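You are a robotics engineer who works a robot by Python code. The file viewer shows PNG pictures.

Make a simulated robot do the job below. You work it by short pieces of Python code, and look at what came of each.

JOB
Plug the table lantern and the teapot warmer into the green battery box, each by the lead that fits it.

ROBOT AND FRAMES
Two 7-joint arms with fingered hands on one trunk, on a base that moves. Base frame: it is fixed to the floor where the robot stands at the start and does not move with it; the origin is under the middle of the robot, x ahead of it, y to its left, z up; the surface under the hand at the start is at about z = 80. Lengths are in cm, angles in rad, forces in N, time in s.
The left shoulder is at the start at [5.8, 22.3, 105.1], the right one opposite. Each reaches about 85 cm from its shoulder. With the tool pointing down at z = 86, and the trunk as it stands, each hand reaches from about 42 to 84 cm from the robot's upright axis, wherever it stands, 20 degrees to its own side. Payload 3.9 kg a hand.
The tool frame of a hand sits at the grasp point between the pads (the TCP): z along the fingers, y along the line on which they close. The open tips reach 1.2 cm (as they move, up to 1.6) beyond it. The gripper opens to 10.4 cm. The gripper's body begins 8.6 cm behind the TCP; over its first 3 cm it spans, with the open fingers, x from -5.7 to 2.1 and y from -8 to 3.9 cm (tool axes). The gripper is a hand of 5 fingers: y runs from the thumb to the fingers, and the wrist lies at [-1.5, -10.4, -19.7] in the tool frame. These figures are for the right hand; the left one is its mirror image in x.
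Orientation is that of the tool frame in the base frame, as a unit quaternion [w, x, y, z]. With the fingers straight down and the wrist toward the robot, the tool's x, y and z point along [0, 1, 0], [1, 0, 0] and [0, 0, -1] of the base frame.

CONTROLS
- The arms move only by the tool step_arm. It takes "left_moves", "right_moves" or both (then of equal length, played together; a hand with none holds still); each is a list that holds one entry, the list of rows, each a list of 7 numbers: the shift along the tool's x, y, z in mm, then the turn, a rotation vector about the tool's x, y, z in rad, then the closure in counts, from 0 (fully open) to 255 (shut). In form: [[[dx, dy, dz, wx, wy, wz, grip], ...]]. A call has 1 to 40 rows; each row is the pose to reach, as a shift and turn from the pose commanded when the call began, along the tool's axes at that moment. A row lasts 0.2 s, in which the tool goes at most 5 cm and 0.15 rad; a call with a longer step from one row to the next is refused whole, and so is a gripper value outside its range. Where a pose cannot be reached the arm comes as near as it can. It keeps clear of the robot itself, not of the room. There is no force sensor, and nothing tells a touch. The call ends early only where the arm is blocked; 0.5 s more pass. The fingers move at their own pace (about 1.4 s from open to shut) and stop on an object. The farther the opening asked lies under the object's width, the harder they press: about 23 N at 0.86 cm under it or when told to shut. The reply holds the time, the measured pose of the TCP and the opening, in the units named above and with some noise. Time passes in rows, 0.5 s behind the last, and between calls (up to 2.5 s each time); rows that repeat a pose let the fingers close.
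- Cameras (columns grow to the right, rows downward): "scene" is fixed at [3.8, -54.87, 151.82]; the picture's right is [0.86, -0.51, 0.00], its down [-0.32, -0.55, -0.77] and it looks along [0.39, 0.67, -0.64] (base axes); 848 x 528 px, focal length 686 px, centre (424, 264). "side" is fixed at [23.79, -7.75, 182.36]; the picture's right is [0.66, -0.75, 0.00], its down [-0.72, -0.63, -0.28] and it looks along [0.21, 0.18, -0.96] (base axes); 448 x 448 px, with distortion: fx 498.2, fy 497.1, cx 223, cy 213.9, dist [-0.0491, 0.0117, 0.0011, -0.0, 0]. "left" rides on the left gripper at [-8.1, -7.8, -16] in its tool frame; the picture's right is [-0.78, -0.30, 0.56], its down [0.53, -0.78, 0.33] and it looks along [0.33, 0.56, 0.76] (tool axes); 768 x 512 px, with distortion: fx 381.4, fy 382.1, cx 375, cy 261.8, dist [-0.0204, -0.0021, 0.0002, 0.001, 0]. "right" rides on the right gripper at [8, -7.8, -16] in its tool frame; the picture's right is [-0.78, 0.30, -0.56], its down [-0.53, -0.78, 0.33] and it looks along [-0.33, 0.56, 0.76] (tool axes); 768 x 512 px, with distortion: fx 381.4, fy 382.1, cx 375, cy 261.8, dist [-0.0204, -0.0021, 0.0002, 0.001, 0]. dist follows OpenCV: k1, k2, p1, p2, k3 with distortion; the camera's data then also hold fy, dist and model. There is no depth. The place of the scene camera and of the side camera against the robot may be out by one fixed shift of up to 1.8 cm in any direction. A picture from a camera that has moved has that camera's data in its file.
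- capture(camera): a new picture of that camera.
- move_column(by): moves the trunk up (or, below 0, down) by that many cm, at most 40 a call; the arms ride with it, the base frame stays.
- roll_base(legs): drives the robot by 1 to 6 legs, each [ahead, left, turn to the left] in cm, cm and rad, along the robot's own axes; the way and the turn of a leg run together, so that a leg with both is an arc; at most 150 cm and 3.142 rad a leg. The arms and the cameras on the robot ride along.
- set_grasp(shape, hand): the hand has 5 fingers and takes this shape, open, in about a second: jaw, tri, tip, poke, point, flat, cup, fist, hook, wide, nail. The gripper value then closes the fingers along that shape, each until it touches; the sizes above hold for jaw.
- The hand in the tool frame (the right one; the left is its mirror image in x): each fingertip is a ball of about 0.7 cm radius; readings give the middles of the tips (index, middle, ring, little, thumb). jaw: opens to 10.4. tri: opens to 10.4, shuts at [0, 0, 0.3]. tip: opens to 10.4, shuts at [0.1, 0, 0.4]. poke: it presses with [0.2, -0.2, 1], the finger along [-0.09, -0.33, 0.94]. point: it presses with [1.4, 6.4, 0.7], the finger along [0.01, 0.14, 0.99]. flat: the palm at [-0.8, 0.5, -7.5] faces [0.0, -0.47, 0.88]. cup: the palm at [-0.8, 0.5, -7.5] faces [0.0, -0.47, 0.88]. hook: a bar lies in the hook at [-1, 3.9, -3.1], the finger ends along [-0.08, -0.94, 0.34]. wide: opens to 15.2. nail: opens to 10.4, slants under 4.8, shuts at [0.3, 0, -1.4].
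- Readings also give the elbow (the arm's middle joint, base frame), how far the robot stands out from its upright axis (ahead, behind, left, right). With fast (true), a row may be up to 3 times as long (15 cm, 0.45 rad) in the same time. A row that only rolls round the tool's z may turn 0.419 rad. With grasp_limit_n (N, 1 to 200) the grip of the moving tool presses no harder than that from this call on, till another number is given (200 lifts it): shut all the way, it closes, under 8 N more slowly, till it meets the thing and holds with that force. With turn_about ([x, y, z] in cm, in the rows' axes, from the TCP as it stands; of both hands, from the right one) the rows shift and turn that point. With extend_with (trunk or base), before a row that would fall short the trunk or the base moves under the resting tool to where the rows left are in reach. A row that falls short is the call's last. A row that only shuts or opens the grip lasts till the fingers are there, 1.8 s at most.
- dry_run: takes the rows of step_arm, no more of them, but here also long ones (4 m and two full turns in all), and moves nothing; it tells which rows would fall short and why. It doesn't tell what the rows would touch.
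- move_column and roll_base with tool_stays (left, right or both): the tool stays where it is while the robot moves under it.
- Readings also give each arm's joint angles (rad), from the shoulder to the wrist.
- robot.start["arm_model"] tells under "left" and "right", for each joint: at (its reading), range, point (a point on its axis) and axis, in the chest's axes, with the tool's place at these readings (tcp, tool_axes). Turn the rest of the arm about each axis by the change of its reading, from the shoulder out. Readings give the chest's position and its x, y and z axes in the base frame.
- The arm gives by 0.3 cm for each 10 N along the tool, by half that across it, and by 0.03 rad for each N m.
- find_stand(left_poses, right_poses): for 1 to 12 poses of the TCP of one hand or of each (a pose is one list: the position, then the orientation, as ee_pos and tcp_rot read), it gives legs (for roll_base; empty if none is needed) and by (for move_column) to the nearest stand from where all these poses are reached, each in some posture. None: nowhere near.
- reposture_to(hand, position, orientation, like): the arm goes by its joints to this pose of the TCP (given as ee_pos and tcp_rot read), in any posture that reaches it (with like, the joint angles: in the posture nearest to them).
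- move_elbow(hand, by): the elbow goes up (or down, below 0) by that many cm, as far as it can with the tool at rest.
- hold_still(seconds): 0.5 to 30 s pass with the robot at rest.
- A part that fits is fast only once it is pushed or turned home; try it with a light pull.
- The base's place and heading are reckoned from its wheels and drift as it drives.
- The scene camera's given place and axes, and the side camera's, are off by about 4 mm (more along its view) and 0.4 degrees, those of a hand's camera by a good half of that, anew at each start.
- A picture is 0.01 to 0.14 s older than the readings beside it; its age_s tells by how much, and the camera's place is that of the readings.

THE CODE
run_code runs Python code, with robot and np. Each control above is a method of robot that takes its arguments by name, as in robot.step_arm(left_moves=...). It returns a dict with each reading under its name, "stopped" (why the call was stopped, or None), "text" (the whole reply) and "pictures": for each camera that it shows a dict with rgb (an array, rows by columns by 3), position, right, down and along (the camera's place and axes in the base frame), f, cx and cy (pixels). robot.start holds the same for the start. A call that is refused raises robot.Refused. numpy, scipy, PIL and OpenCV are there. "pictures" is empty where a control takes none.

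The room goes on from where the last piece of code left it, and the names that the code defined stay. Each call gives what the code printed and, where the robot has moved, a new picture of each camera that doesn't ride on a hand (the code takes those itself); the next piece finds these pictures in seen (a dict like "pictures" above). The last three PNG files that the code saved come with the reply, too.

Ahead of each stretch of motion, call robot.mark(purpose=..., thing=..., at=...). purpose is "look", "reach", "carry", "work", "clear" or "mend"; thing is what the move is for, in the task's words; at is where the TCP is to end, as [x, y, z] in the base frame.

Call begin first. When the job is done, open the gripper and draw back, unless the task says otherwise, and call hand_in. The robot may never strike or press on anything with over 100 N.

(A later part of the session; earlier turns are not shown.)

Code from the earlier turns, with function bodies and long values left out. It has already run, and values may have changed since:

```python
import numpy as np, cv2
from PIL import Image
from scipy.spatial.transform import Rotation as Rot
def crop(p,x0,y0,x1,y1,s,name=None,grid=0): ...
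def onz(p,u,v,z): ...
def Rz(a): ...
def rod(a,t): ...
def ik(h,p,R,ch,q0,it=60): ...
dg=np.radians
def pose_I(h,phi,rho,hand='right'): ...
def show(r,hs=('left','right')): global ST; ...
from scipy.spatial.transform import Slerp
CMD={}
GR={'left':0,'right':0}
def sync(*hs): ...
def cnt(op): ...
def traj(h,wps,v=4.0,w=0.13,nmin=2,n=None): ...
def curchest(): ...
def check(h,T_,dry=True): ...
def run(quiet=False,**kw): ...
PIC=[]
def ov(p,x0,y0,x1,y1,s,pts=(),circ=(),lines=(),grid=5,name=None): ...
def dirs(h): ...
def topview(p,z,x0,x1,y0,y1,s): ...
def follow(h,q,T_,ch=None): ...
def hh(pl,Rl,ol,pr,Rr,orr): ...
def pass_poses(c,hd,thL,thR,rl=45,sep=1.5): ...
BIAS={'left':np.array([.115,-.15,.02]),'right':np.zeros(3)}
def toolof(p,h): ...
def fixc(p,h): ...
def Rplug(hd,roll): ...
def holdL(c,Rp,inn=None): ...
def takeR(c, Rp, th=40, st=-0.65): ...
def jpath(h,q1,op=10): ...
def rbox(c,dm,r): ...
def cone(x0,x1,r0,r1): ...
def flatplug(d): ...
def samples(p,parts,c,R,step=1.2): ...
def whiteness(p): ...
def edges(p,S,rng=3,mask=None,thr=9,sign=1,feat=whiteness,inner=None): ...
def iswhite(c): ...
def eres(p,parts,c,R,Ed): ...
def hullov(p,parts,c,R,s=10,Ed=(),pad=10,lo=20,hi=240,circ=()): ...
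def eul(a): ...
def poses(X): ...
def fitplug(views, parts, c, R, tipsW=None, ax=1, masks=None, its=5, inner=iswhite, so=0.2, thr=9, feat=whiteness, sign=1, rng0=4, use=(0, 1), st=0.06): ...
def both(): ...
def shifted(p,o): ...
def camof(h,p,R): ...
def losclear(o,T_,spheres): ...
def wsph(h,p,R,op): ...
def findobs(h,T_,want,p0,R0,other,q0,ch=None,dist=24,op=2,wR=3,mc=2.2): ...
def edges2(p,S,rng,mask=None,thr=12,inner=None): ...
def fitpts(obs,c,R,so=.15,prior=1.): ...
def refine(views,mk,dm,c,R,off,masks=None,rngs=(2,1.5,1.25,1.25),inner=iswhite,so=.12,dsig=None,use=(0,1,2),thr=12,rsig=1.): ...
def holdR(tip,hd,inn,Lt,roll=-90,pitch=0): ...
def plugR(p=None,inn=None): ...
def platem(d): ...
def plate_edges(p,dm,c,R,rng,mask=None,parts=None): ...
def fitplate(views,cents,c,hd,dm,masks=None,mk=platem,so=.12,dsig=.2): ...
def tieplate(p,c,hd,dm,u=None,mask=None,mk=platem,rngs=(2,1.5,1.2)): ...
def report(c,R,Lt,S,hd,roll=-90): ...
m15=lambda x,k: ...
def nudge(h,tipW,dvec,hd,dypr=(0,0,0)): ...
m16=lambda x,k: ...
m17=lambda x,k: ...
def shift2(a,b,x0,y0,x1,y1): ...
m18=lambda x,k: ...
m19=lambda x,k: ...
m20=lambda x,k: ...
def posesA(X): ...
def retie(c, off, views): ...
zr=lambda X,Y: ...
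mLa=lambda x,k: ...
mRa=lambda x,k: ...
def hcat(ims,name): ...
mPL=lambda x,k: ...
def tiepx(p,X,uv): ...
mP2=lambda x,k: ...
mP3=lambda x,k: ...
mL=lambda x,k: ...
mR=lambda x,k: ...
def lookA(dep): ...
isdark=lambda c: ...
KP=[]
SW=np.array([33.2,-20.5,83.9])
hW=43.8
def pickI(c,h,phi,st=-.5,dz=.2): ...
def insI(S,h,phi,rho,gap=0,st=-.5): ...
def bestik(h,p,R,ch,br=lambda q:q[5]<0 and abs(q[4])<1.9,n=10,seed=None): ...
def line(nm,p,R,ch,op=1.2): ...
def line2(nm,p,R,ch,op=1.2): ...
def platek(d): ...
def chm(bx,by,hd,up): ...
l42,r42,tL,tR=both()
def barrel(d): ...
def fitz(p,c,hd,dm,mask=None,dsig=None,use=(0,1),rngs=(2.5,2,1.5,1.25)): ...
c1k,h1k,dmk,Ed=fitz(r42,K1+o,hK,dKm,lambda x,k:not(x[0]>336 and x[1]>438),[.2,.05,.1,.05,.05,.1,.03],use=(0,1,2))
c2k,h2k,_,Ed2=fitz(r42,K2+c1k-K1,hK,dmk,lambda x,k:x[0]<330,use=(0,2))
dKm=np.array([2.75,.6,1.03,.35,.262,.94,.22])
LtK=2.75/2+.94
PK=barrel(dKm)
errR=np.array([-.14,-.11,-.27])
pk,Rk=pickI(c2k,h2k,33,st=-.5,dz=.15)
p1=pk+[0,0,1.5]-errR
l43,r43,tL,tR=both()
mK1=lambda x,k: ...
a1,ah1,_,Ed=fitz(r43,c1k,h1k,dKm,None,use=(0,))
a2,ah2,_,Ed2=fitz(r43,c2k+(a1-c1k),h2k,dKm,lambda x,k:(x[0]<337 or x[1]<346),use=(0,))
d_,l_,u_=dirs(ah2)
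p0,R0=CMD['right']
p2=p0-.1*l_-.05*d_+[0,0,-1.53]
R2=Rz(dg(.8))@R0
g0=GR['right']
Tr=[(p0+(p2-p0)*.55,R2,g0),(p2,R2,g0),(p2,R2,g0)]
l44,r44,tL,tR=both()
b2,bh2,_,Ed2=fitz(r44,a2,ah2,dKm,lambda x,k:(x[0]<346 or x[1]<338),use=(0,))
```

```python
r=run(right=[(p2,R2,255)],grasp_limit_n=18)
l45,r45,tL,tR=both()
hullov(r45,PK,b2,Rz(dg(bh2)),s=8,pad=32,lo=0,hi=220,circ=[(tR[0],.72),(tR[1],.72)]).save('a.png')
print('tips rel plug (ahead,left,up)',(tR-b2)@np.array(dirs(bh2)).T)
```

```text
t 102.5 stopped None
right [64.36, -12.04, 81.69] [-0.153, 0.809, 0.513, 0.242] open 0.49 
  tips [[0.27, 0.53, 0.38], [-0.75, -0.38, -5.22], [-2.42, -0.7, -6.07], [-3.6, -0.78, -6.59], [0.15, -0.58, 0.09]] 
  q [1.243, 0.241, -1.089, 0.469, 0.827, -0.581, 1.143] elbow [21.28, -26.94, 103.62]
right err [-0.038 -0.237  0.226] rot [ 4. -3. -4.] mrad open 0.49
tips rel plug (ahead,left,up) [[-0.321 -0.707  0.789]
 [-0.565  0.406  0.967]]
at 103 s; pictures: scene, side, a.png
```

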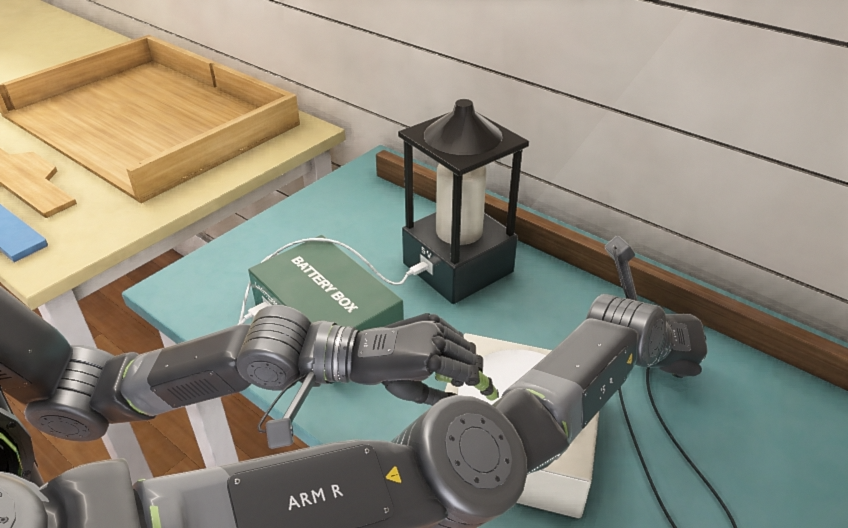

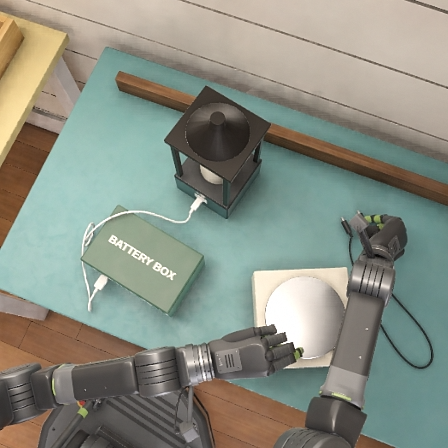

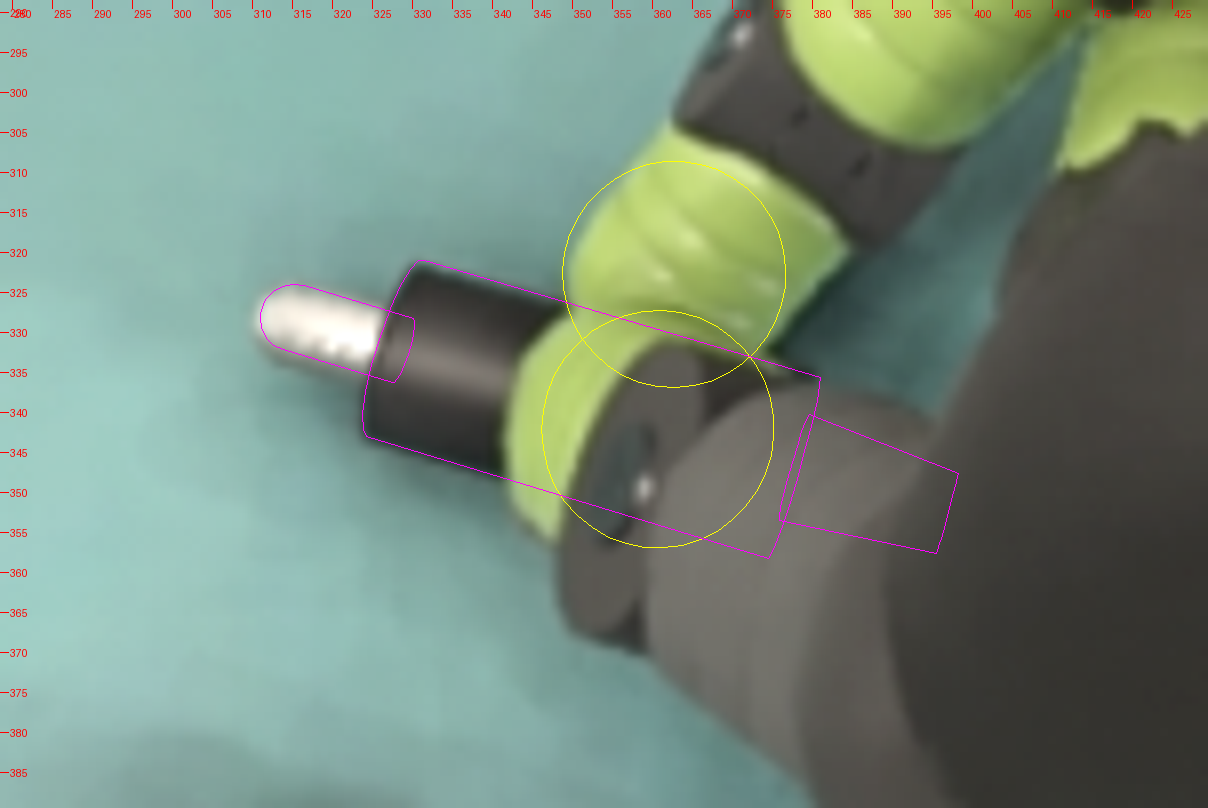

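```python
robot.mark(purpose='mend',thing='grip the outer plug of the black lead anew, lower',at=list(p2+[0,0,-.6]))
p3=p2+[0,0,-.6]+.04*l_
r=run(right=[(p2,R2,g0),(p2+[0,0,-.3],R2,g0),(p3,R2,g0),(p3,R2,g0)])
l46,r46,tL,tR=both()
b3,bh3,_,Ed2=fitz(r46,b2,bh2,dKm,lambda x,k:(x[0]<346 or x[1]<338),use=(0,))
print('tips rel plug (ahead,left,up)',(tR-b3)@np.array(dirs(bh3)).T)
for nm,pp_,cm in(('r43',r43,p1),('r44',r44,p2),('r45',r45,p2),('r46',r46,p3)): print(nm,toolof(PIC[pp_['id']],'right')[0]-cm)
hullov(r46,PK,b3,Rz(dg(bh3)),s=8,pad=32,lo=0,hi=220,Ed=Ed2,circ=[(tR[0],.8),(tR[1],.8)]).save('a.png');print(BIAS)
```

```text
t 104.5 stopped None
right [64.41, -12.0, 81.33] [-0.154, 0.808, 0.513, 0.243] open 2.15 
  tips [[0.0, 1.81, 0.43], [-0.81, -0.32, -4.75], [-2.48, -0.71, -5.58], [-3.54, -0.87, -6.22], [0.16, -2.0, 0.27]] 
  q [1.244, 0.22, -1.077, 0.422, 0.85, -0.56, 1.101] elbow [21.29, -26.42, 103.38]
right err [ 0.049 -0.214  0.466] rot [ 7. -4. -3.] mrad open 2.15
fitz [ 64.503 -11.204  80.78 ] hd 67.34 [2.75  0.6   1.03  0.35  0.262 0.94  0.22 ] 79 med 0.06
tips rel plug (ahead,left,up) [[-0.654 -1.94   0.122]
 [-0.435  1.863  0.348]]
r43 [-0.184 -0.226 -0.19 ]
r44 [-0.109 -0.092 -0.194]
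r45 [-0.033 -0.102  0.276]
r46 [-0.058 -0.21   0.4  ]
{'left': array([ 0.115, -0.15 ,  0.02 ]), 'right': array([0., 0., 0.])}
at 104 s; pictures: scene, side, a.png
```

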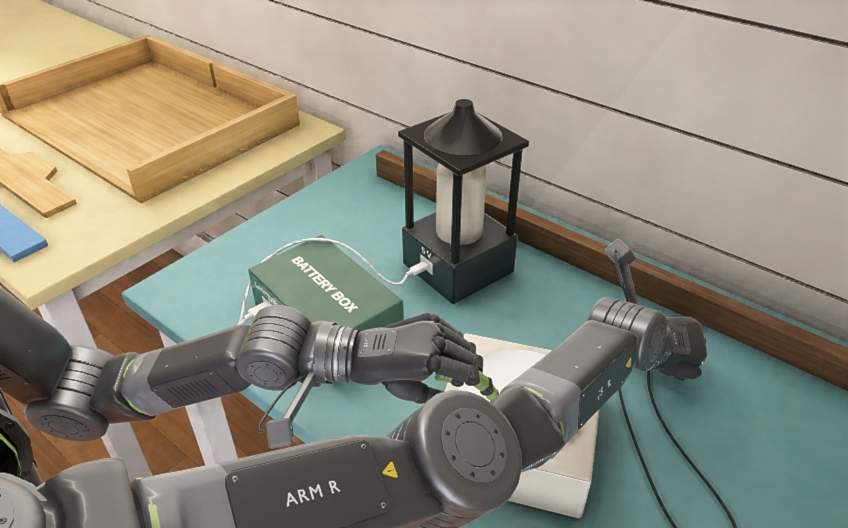

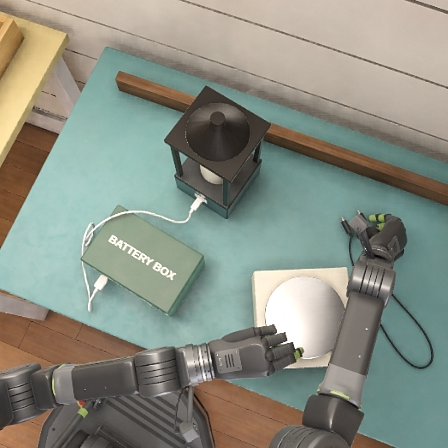

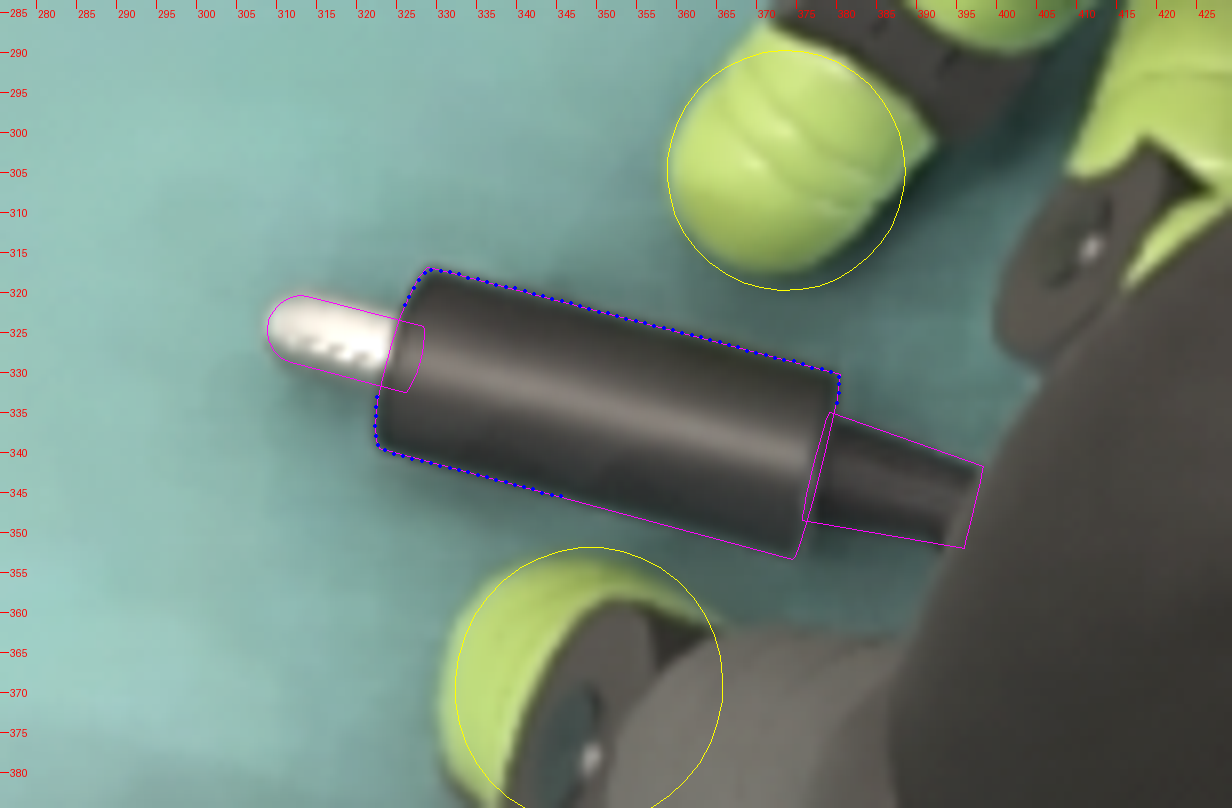

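```python
d_,l_,u_=dirs(bh3)
Q=rod(u_,dg(1.5))@rod(d_,dg(-3.5));piv=tR[0]-errR-[0,0,.6]
p4=piv+Q@(p3-piv)+.04*l_;R4=Q@R2
r=run(right=[(p4,R4,g0),(p4,R4,255)],grasp_limit_n=5)
l47,r47,tL,tR=both()
print('tips rel plug (ahead,left,up)',(tR-b3)@np.array(dirs(bh3)).T,toolof(PIC[r47['id']],'right')[0]-p4)
hullov(r47,PK,b3,Rz(dg(bh3)),s=8,pad=32,lo=0,hi=220,circ=[(tR[0],.75),(tR[1],.8)]).save('a.png')
```

```text
t 106.0 stopped None
right [64.24, -12.05, 81.1] [-0.135, 0.797, 0.53, 0.254] open 0.2 
  tips [[0.11, 0.94, 0.48], [-0.79, -0.31, -5.13], [-2.42, -0.69, -5.98], [-3.63, -0.8, -6.63], [0.29, -1.32, 0.42]] 
  q [1.216, 0.262, -1.103, 0.517, 0.777, -0.532, 1.169] elbow [20.95, -27.73, 102.87]
right err [-0.055 -0.236  0.355] rot [ 6.  5. -2.] mrad open 0.2
tips rel plug (ahead,left,up) [[-0.412 -0.875  0.097]
 [-0.253  1.387  0.127]] [-0.162 -0.049  0.422]
at 106 s; pictures: scene, side, a.png
```

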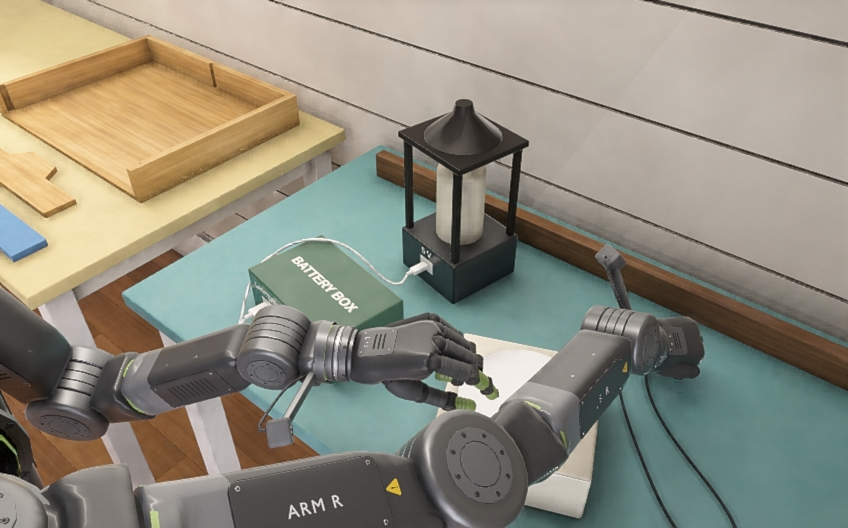

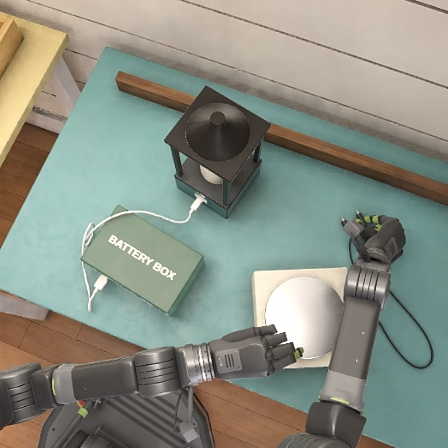

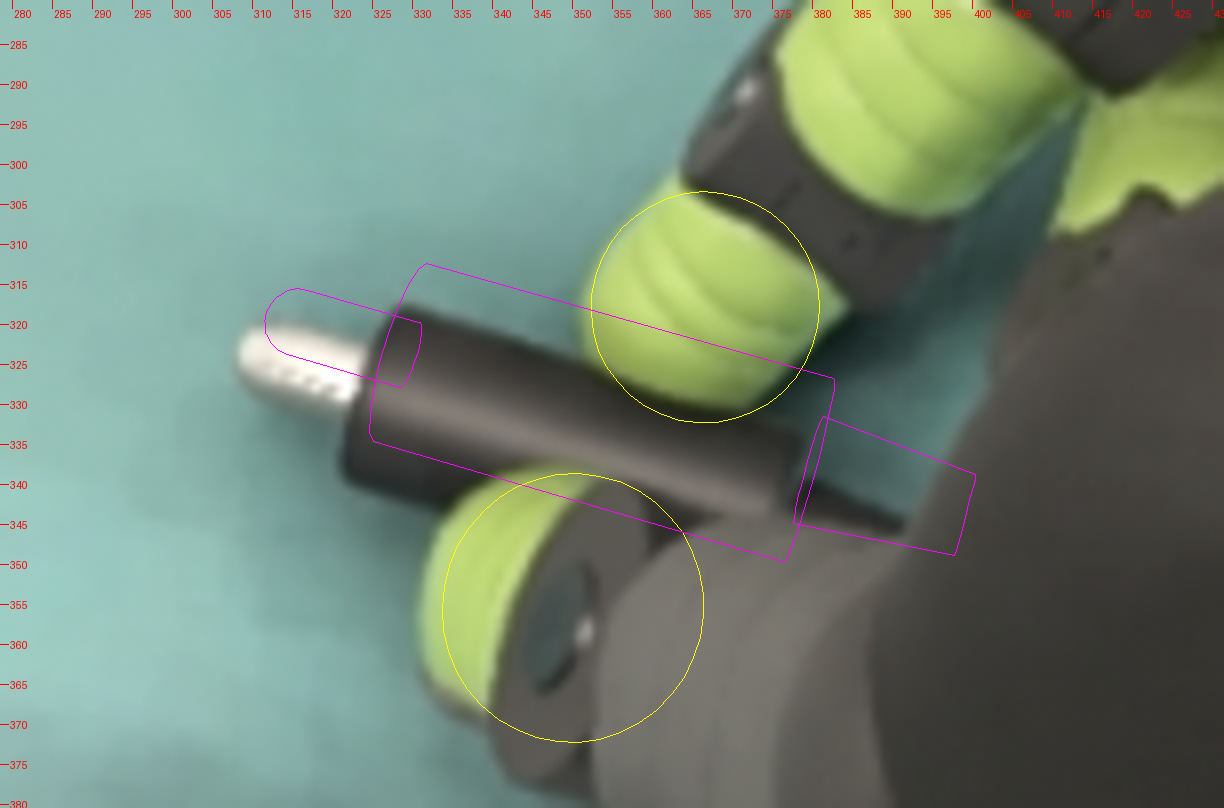

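```python
robot.mark(purpose='carry',thing='outer plug of the black lead to the teapot warmer',at=list(insI(SW,hW,33,35,1.)[0]))
r=run(right=[(p4,R4,255),(p4,R4,255),(p4+[0,0,.5],R4,255),(p4+[0,0,1.1],R4,255),(p4+[0,0,1.7],R4,255)],grasp_limit_n=13)
l48,r48,tL,tR=both()
pt47,Rt47=toolof(r47,'right');pt48,Rt48=toolof(r48,'right')
b4,bh4,_,Ed2=fitz(r47,b3+.3*l_+.1*d_,bh3,dKm,lambda x,k:(x[0]<333 or (x[1]<330 and x[0]<350)),use=(0,))
inK=(Rt47.T@(b4-pt47),Rt47.T@Rz(dg(bh4)));print(inK)
hullov(r48,PK,pt48+Rt48@inK[0],Rt48@inK[1],s=8,pad=32,lo=0,hi=220,circ=[(tR[0],.75),(tR[1],.8)]).save('a.png')
```

```text
t 107.6 stopped None
right [64.26, -12.2, 82.28] [-0.132, 0.798, 0.532, 0.253] open 0.3 
  tips [[0.2, 0.5, 0.27], [-0.76, -0.26, -5.36], [-2.48, -0.57, -6.05], [-3.7, -0.73, -6.77], [-0.23, -0.57, 0.2]] 
  q [1.237, 0.304, -1.166, 0.595, 0.778, -0.572, 1.237] elbow [21.32, -29.1, 103.19]
right err [-0.035 -0.386 -0.165] rot [-1.  3. -1.] mrad open 0.3
fitz [ 64.191 -11.01   80.78 ] hd 65.80 [2.75  0.6   1.03  0.35  0.262 0.94  0.22 ] 40 med 0.07
(array([ 0.466, -0.31 ,  0.753]), array([[ 0.834,  0.036,  0.551],
       [ 0.008, -0.999,  0.053],
       [ 0.552, -0.039, -0.833]]))
at 108 s; pictures: scene, side, a.png
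```

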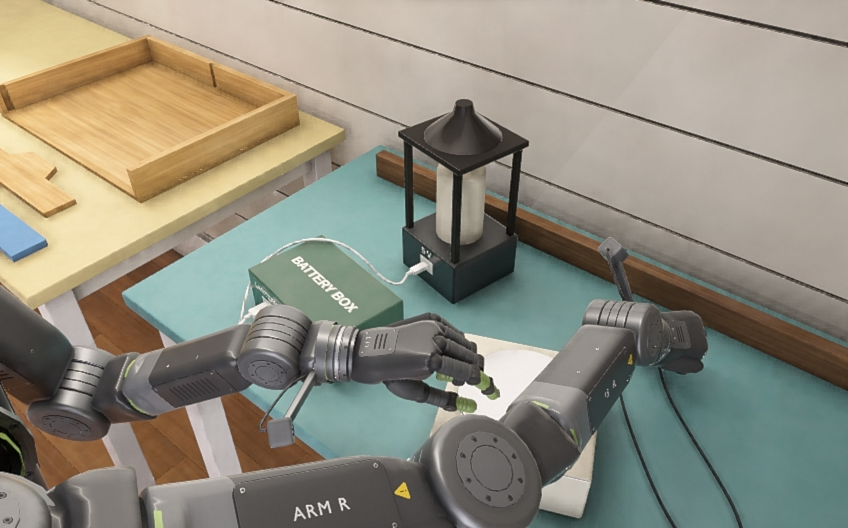

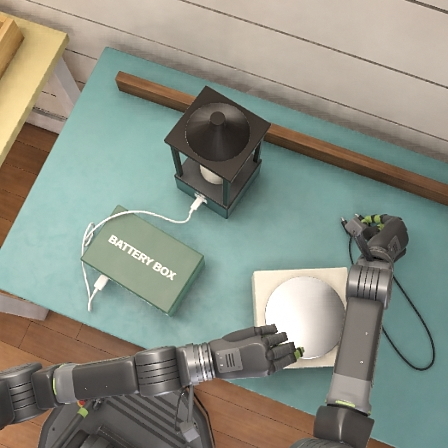

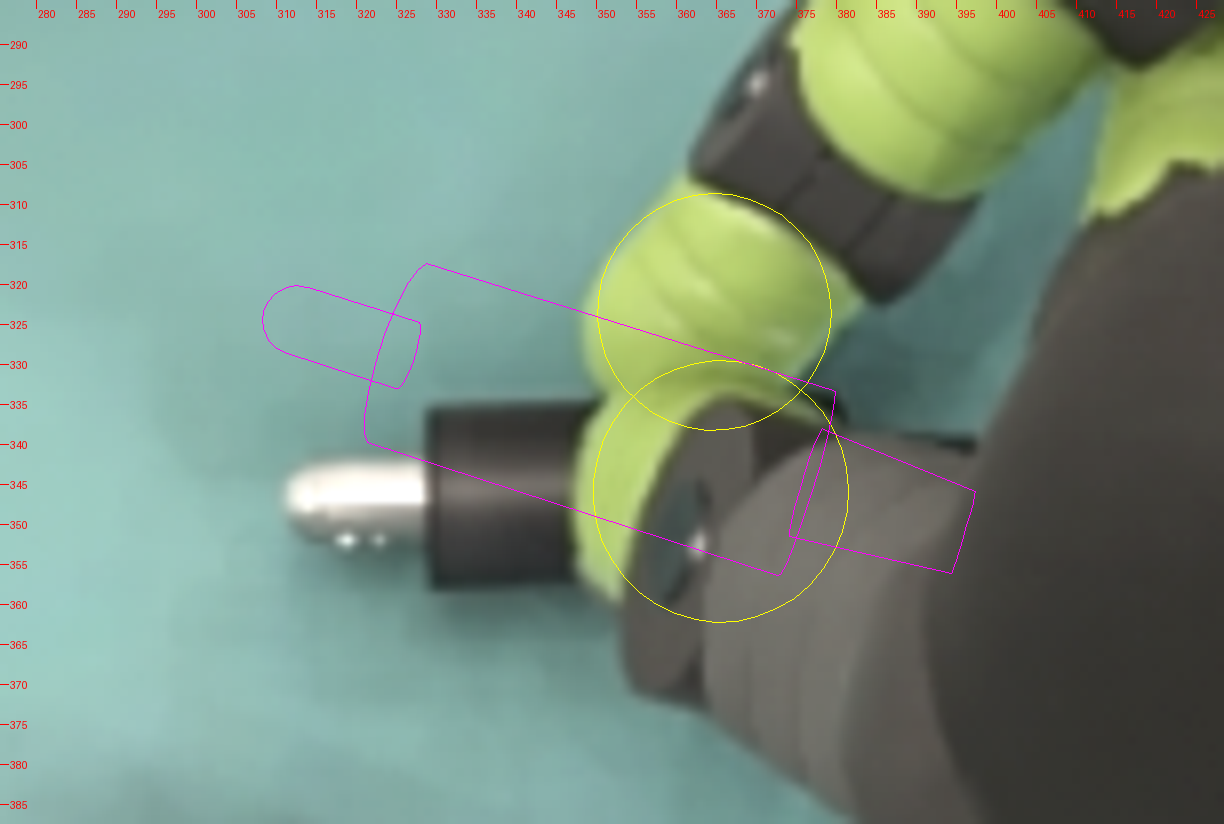

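```python
c0=onz(r48,355,346,80.78)
e2,eh2,_,Ed2=fitz(r48,c0,84,dKm,lambda x,k:x[0]<346,use=(0,),rngs=(4,3,2,1.5,1.2))
e1,eh1,_,Ed1=fitz(r48,a1,ah1,dKm,None,use=(0,),rngs=(4,3,2,1.5,1.2))
hcat([hullov(r48,PK,e2,Rz(dg(eh2)),s=8,pad=15,lo=0,hi=220,Ed=Ed2),hullov(r48,PK,e1,Rz(dg(eh1)),s=8,pad=15,lo=0,hi=220,Ed=Ed1)],'a.png')
Image.fromarray(r48['rgb']).save('c.png')
NZ=np.array([.3,0,-1.0])
def pickN(c,h,phi,st=-.5,dz=.2):
    R=pose_I(h,phi,0);return c+st*dirs(h)[0]+[0,0,dz]-R@NZ,R
def insN(S,h,phi,rho,gap=0,st=-.5):
    R=pose_I(h,phi,rho);return S+(st-LtK-gap)*dirs(h)[0]-R@NZ,R
for bx,by,hd,up in((-15.95,-5.25,.177,9),(-15.95,-5.25,.177,2),(-9,-7,.177,9)):
    ch=chm(bx,by,hd,up);print(bx,by,up)
    for phi in(0,12,24):
        line('K2 %d'%phi,*pickN(e2,eh2,phi),ch);line('K1 %d'%phi,*pickN(e1,eh1,phi),ch);line('W %d'%phi,*insN(SW,hW,phi,30,-.9),ch)
```

```text
fitz [ 64.428 -11.529  80.78 ] hd 87.82 [2.75  0.6   1.03  0.35  0.262 0.94  0.22 ] 40 med 0.12
fitz [61.051 -9.631 80.78 ] hd 65.29 [2.75  0.6   1.03  0.35  0.262 0.94  0.22 ] 116 med 0.12
-15.95 -5.25 9
   K2 0 -
   K1 0 -
   W 0 m 0.69 [ 1.63  0.94 -1.88  1.83  1.37 -1.32  1.92] [ 15. -48. 114.] {'warmer': 0.1, 'table': 1.3}
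   K2 12 -
   K1 12 m 0.28 [ 1.28  0.04 -0.94  0.32  0.44 -0.87  1.09] [ 21. -21. 105.] {'warmer': 2.0, 'table': -1.2}
   W 12 m 0.57 [ 1.1   1.04 -1.24  1.95  1.11 -1.42  1.98] [ 11. -51. 106.] {'warmer': 1.2, 'table': 1.3}
   K2 24 -
   K1 24 m 0.60 [ 1.2   0.23 -1.09  0.63  0.6  -0.79  1.28] [ 21. -27. 102.] {'warmer': 0.2, 'table': -1.1}
   W 24 m 0.46 [ 0.71  1.06 -0.85  2.05  0.92 -1.36  2.05] [  7. -52. 102.] {'warmer': 1.0, 'table': 1.3}
-15.95 -5.25 2
   K2 0 m 0.28 [ 1.59  0.12 -1.53  0.32  1.19 -0.88  0.54] [ 25. -23. 103.] {'table': -1.1}
   K1 0 m 0.56 [ 1.59  0.16 -1.58  0.62  0.91 -1.18  1.23] [ 25. -24. 103.] {'table': -1.1}
   W 0 m 0.45 [ 1.72  1.03 -1.64  1.98  1.43 -1.56  1.93] [ 16. -50. 107.] {'warmer': 0.1, 'table': 1.3}
   K2 12 m 0.45 [ 1.48  0.24 -1.15  0.48  1.03 -0.87  0.53] [ 25. -27. 101.] {'table': -1.2}
   K1 12 m 0.73 [ 1.56  0.33 -1.54  0.87  0.88 -1.07  1.41] [ 25. -29. 102.] {'warmer': 2.0, 'table': -1.2}
   W 12 m 0.42 [ 1.37  1.13 -1.25  2.1   1.27 -1.54  2.03] [ 13. -52. 102.] {'warmer': 1.2, 'table': 1.3}
   K2 24 m 0.50 [ 1.38  0.29 -0.86  0.54  1.03 -0.84  0.44] [ 24. -29.  98.] {'table': -1.1}
   K1 24 m 0.85 [ 1.5   0.45 -1.49  1.03  0.84 -0.92  1.56] [ 24. -33. 101.] {'warmer': 0.2, 'table': -1.1}
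   W 24 m 0.30 [ 1.14  1.22 -1.06  2.21  1.13 -1.4   2.17] [  9. -54. 101.] {'warmer': 1.0, 'table': 1.3}
-9 -7 9
   K2 0 m 0.66 [ 1.38  0.26 -1.58  0.7   0.96 -0.87  0.91] [ 29. -29. 107.] {'table': -1.1}
   K1 0 m 0.60 [ 1.37  0.2  -1.58  0.82  0.77 -1.2   1.44] [ 29. -27. 106.] {'table': -1.1}
   W 0 m 0.43 [ 1.25  1.   -1.44  2.09  1.19 -1.56  2.07] [ 20. -51. 108.] {'warmer': 0.1, 'table': 1.3}
   K2 12 m 0.75 [ 1.36  0.36 -1.58  0.78  1.1  -0.72  0.92] [ 29. -33. 106.] {'table': -1.2}
   K1 12 m 0.75 [ 1.31  0.34 -1.5   1.02  0.68 -1.09  1.59] [ 28. -32. 105.] {'warmer': 2.0, 'table': -1.2}
   W 12 m 0.31 [ 0.81  1.04 -0.98  2.2   0.98 -1.58  2.11] [ 15. -53. 102.] {'warmer': 1.2, 'table': 1.3}
   K2 24 m 0.77 [ 1.19  0.4  -1.18  0.81  1.06 -0.69  0.75] [ 27. -34. 102.] {'table': -1.1}
   K1 24 m 0.86 [ 1.3   0.46 -1.57  1.15  0.65 -0.9   1.8 ] [ 28. -36. 105.] {'warmer': 0.2, 'table': -1.1}
   W 24 m 0.22 [ 0.61  1.11 -0.86  2.29  0.83 -1.41  2.24] [ 12. -55. 102.] {'warmer': 1.0, 'table': 1.3}
at 108 s; pictures: a.png, c.png
```

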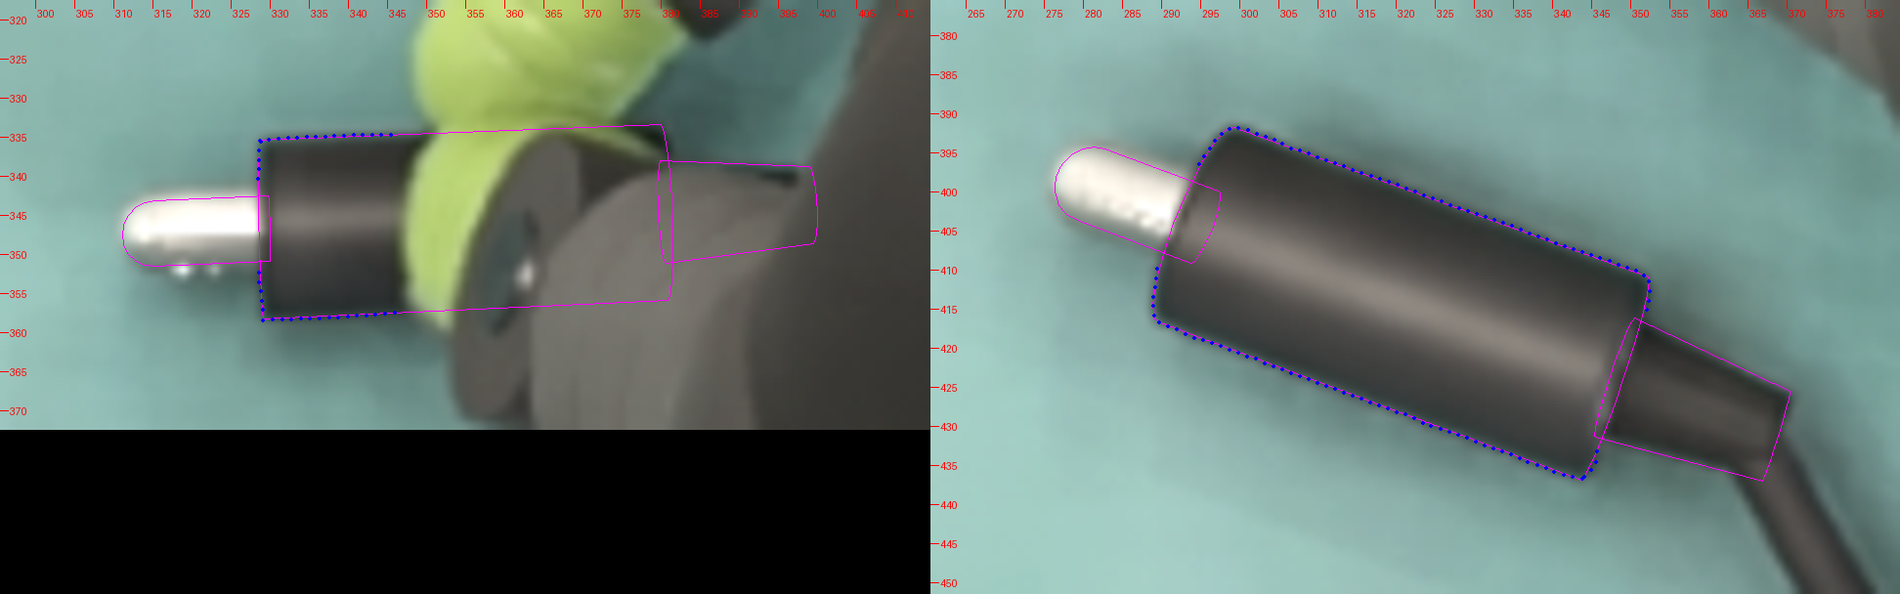

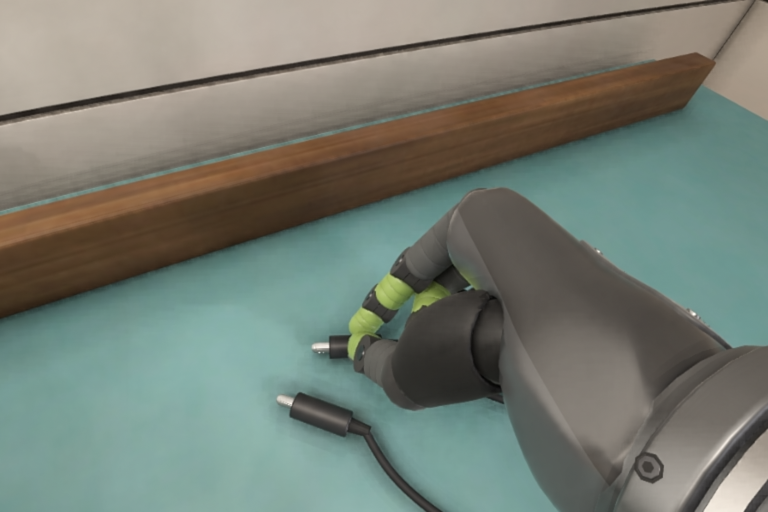

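```python
p0,R0=CMD['right']
print(ik('left',*CMD['left'],chm(-15.95,-5.25,.177,3),ST['left_joint angles'])[::2])
robot.mark(purpose='mend',thing='grip the outer plug of the black lead with the nails',at=list(pickN(e2,eh2,18)[0]))
Rm_=Slerp([0,1],Rot.from_matrix([R0,pose_I(eh2,18,0)]))(.25).as_matrix()
Tr=traj('right',[(p0+[-.3,0,3.2],Rm_,cnt(2.2))],v=1.5)
check('right',Tr)
r=run(right=Tr)
r=robot.move_column(by=-6,tool_stays='both');show(r);sync()
r=robot.set_grasp(shape='nail',hand='right');show(r,('right',));GR['right']=0
print(ST['text'])
l49,r49,tL,tR=both()
Image.fromarray(r49['rgb']).save('c.png');Image.fromarray(l49['rgb']).save('b.png')
```

```text
(array([ 0.469, -0.13 , -0.772,  1.964,  0.093, -0.709, -0.044]), array([[-14.153,  10.787, 108.388],
       [-15.383,  17.627, 108.406],
       [-11.961,  16.961,  99.217],
       [ -2.47 ,  14.271,  78.418],
       [  4.227,   8.884,  83.287],
       [ 15.879,  -1.365,  96.782],
       [ 20.241,  -4.709,  96.828]]))
right 5 rows; clear {'warmer': (2.4, 0), 'table': (1.7, 0)} q [ 1.3    0.314 -1.163  0.616  0.895 -0.662  1.044] e 0.0 elbow [ 21.809 -29.724 105.022]
every row is in reach
right fingertips at the last pose, as now bent (base frame): [[64.4, -11.9, 85.4], [62.4, -15.1, 89.9], [61.5, -16.7, 89.6], [61.0, -17.9, 89.6], [63.3, -12.0, 85.3]]
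t 109.1 stopped None
right [63.9, -12.16, 85.43] [-0.126, 0.78, 0.573, 0.22] open 2.13 
  tips [[0.03, 1.83, 0.44], [-0.81, -0.28, -4.7], [-2.39, -0.69, -5.53], [-3.73, -0.8, -6.21], [-0.07, -1.83, 0.3]] 
  q [1.29, 0.33, -1.152, 0.639, 0.883, -0.665, 1.051] elbow [21.7, -30.07, 105.07]
right err [-0.095 -0.346 -0.215] rot [-1. -0. -2.] mrad open 2.13
t 110.8 stopped None
left [32.58, -15.78, 93.36] [0.379, 0.813, 0.369, 0.243] open 1.99 
  tips [[-0.15, 1.84, 0.4], [0.93, -0.38, -4.66], [2.54, -0.65, -5.55], [3.67, -0.91, -6.16], [-0.04, -1.88, 0.33]] 
  q [0.476, -0.119, -0.777, 1.974, 0.105, -0.724, -0.031] elbow [-2.38, 14.7, 78.8]
right [63.9, -12.24, 85.42] [-0.126, 0.78, 0.573, 0.22] open 2.13 
  tips [[0.03, 1.83, 0.44], [-0.81, -0.28, -4.7], [-2.39, -0.69, -5.53], [-3.73, -0.8, -6.21], [-0.02, -1.96, 0.29]] 
  q [1.398, 0.463, -1.143, 0.932, 0.833, -0.85, 1.182] elbow [23.25, -33.79, 100.34]
t 111.7 stopped None
right [64.07, -12.14, 85.36] [-0.126, 0.78, 0.573, 0.22] open 9.87 
  tips [[0.03, 5.87, 0.24], [-0.81, -0.28, -4.7], [-2.39, -0.69, -5.53], [-3.73, -0.8, -6.21], [-0.06, -5.74, 0.17]] 
  q [1.396, 0.461, -1.143, 0.93, 0.833, -0.85, 1.182] elbow [23.32, -34.0, 100.28]
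clock: 111.7
left_ee_pos: [32.58, -15.58, 93.24]
left_tcp_rot: [0.377, 0.814, 0.369, 0.242]
left_opening: 1.99
left_shape: tip
left_fingertips: [[-0.15, 1.84, 0.4], [0.93, -0.38, -4.66], [2.54, -0.65, -5.55], [3.67, -0.91, -6.16], [-0.04, -1.88, 0.33]]
left_joint angles: [0.476, -0.117, -0.777, 1.974, 0.105, -0.723, -0.031]
left_elbow: [-2.38, 14.7, 78.8]
right_ee_pos: [64.07, -12.14, 85.36]
right_tcp_rot: [-0.126, 0.78, 0.573, 0.22]
right_opening: 9.87
right_shape: nail
right_fingertips: [[0.03, 5.87, 0.24], [-0.81, -0.28, -4.7], [-2.39, -0.69, -5.53], [-3.73, -0.8, -6.21], [-0.06, -5.74, 0.17]]
right_joint angles: [1.396, 0.461, -1.143, 0.93, 0.833, -0.85, 1.182]
right_elbow: [23.32, -34.0, 100.28]
trunk travel left (down, up): [-20.5, 18.6]
robot x, y, heading: [-15.96, -5.25, 0.177]
stands out: [83.9, 41.2, 28.2, 42.9]
chest position: [-15.44, -5.15, 108.95]
chest axes: [[0.976, 0.1772, -0.1265], [-0.1784, 0.984, 0.0014], [0.1248, 0.0212, 0.992]]
at 112 s; pictures: scene, side, c.png, b.png
```

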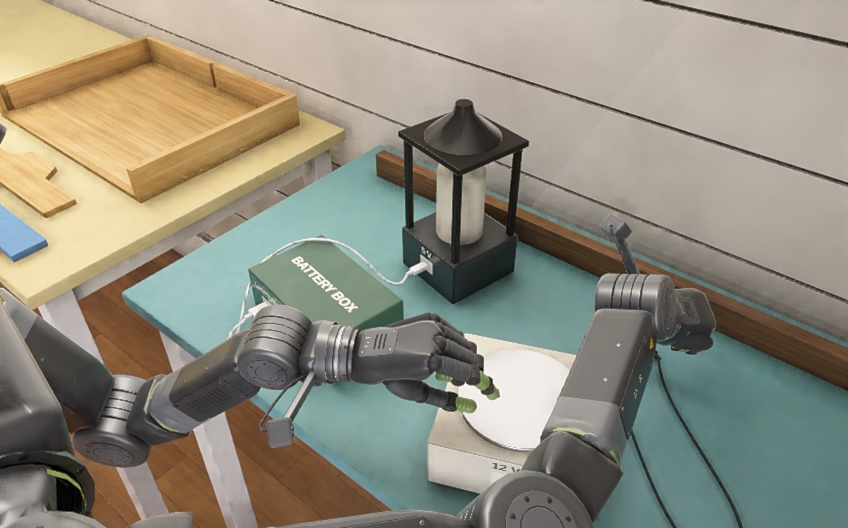

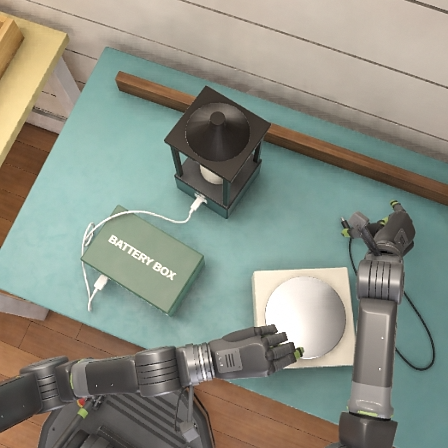

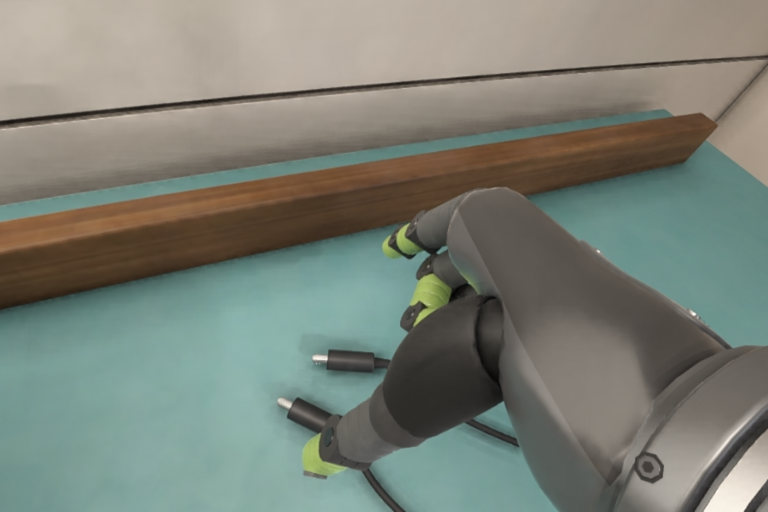

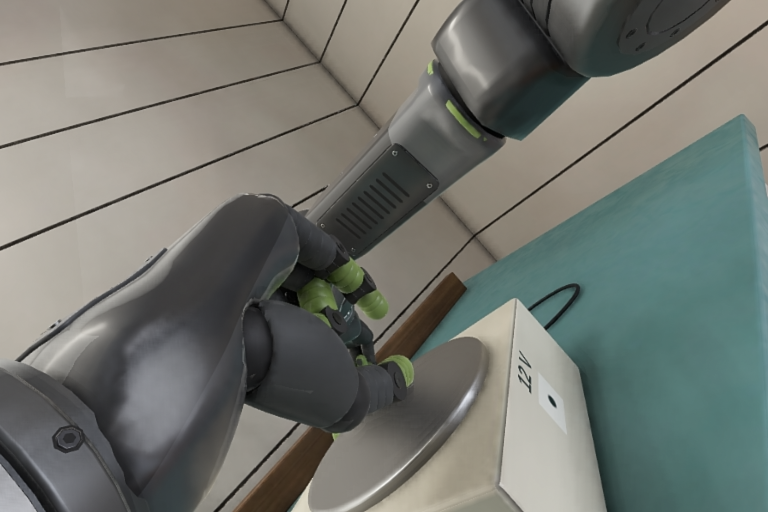

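```python
e2,eh2,_,Ed2=fitz(r49,e2,eh2,dKm,None,use=(0,),rngs=(4,3,2,1.5,1.2))
e1,eh1,_,Ed1=fitz(r49,e1,eh1,dKm,lambda x,k:x[0]<318,use=(0,),rngs=(4,3,2,1.5,1.2))
ch=curchest()
for phi in(0,5,10): line('K2 %d'%phi,*pickN(e2,eh2,phi),ch)
pk,Rk=pickN(e2,eh2,3,st=-.45)
errR=np.array([-.1,-.25,-.2])
p1=pk+[0,0,3.2]-errR
Tr=traj('right',[(p1,Rk,cnt(2.2))],n=7)
check('right',Tr)
crop(r49,280,400,380,490,10,'a.png')
```

```text
fitz [ 64.211 -11.61   80.78 ] hd 87.42 [2.75  0.6   1.03  0.35  0.262 0.94  0.22 ] 90 med 0.11
fitz [60.857 -9.718 80.78 ] hd 65.38 [2.75  0.6   1.03  0.35  0.262 0.94  0.22 ] 59 med 0.09
   K2 0 -
   K2 5 m 0.22 [ 1.5   0.11 -1.14  0.26  0.94 -0.86  0.46] [ 24. -22. 103.] {'table': -1.1}
   K2 10 m 0.32 [ 1.45  0.16 -1.    0.36  0.88 -0.86  0.47] [ 24. -25. 102.] {'table': -1.2}
right 7 rows; clear {'warmer': (5.6, 0), 'table': (2.3, 6)} q [ 1.563  0.113 -1.234  0.296  0.982 -0.928  0.492] e 0.0 elbow [ 24.68  -22.576 104.728]
every row is in reach
right fingertips at the last pose, as now bent (base frame): [[70.1, -12.2, 83.2], [64.0, -13.0, 88.0], [63.5, -14.7, 88.7], [63.4, -15.9, 89.4], [58.5, -11.7, 83.2]]
at 112 s; pictures: scene, side, a.png
```

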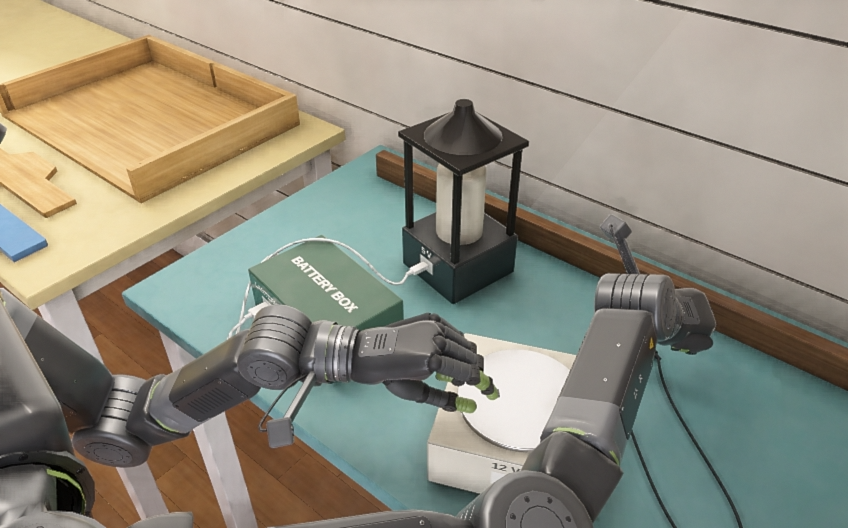

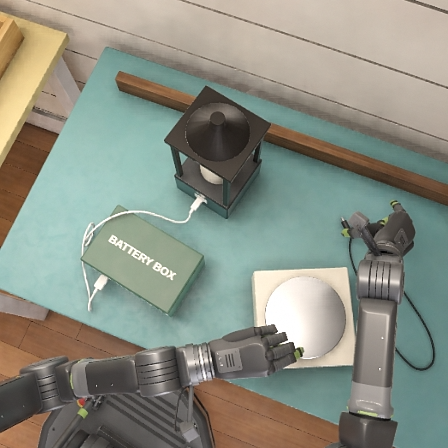

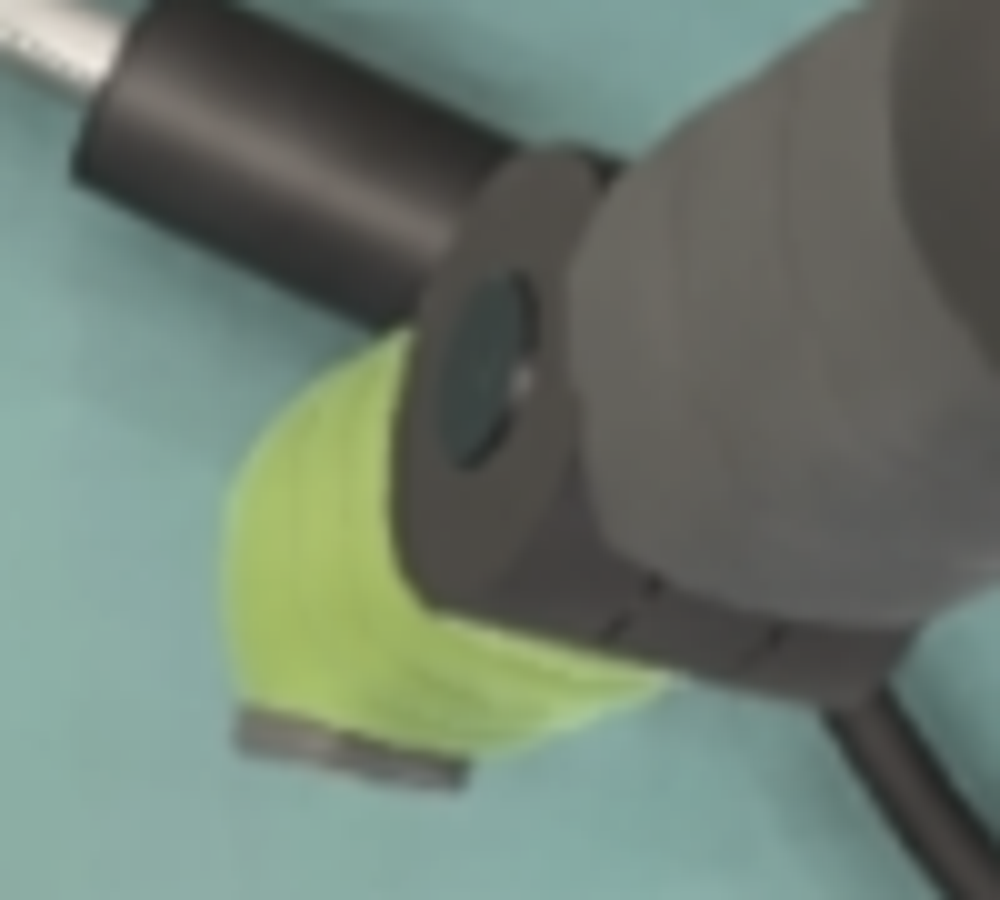

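```python
PHI=10
pk,Rk=pickN(e2,eh2,PHI,st=-.45)
p1=pk+[0,0,3.0]-errR
p0,R0=CMD['right']
Tr=traj('right',[(p0+(p1-p0)*.5+[0,0,.6],Slerp([0,1],Rot.from_matrix([R0,Rk]))(.65).as_matrix(),cnt(3.5)),(p1,Rk,cnt(2.2))],n=7)
check('right',Tr,False)
r=run(right=Tr,grasp_limit_n=5)
l50,r50,tL,tR=both()
Image.fromarray(r50['rgb']).save('c.png')
hullov(r50,PK,e2,Rz(dg(eh2)),s=7,pad=55,lo=0,hi=220,circ=[(tR[0],.72),(tR[1],.8)]).save('a.png')
print('tips rel plug',(tR-e2)@np.array(dirs(eh2)).T)
```

```text
right 7 rows; clear {'warmer': (5.7, 0), 'table': (2.0, 6)} q [ 1.524  0.201 -1.191  0.417  1.039 -0.901  0.523] e 0.0 elbow [ 24.761 -25.488 103.598]
t 113.7 stopped None
right [64.28, -11.94, 83.09] [-0.062, 0.722, 0.687, 0.064] open 2.56 
  tips [[0.13, 1.98, -1.35], [-0.81, -0.45, -4.68], [-2.39, -0.69, -5.53], [-3.56, -0.79, -6.16], [0.17, -2.05, -1.51]] 
  q [1.513, 0.225, -1.176, 0.469, 1.014, -0.918, 0.553] elbow [24.87, -26.26, 103.06]
right err [-0.005 -0.008 -0.053] rot [ 4.  1. -4.] mrad open 2.56
tips rel plug [[-0.291 -2.02   3.631]
 [-0.259  2.01   3.806]]
at 114 s; pictures: scene, side, c.png, a.png
```

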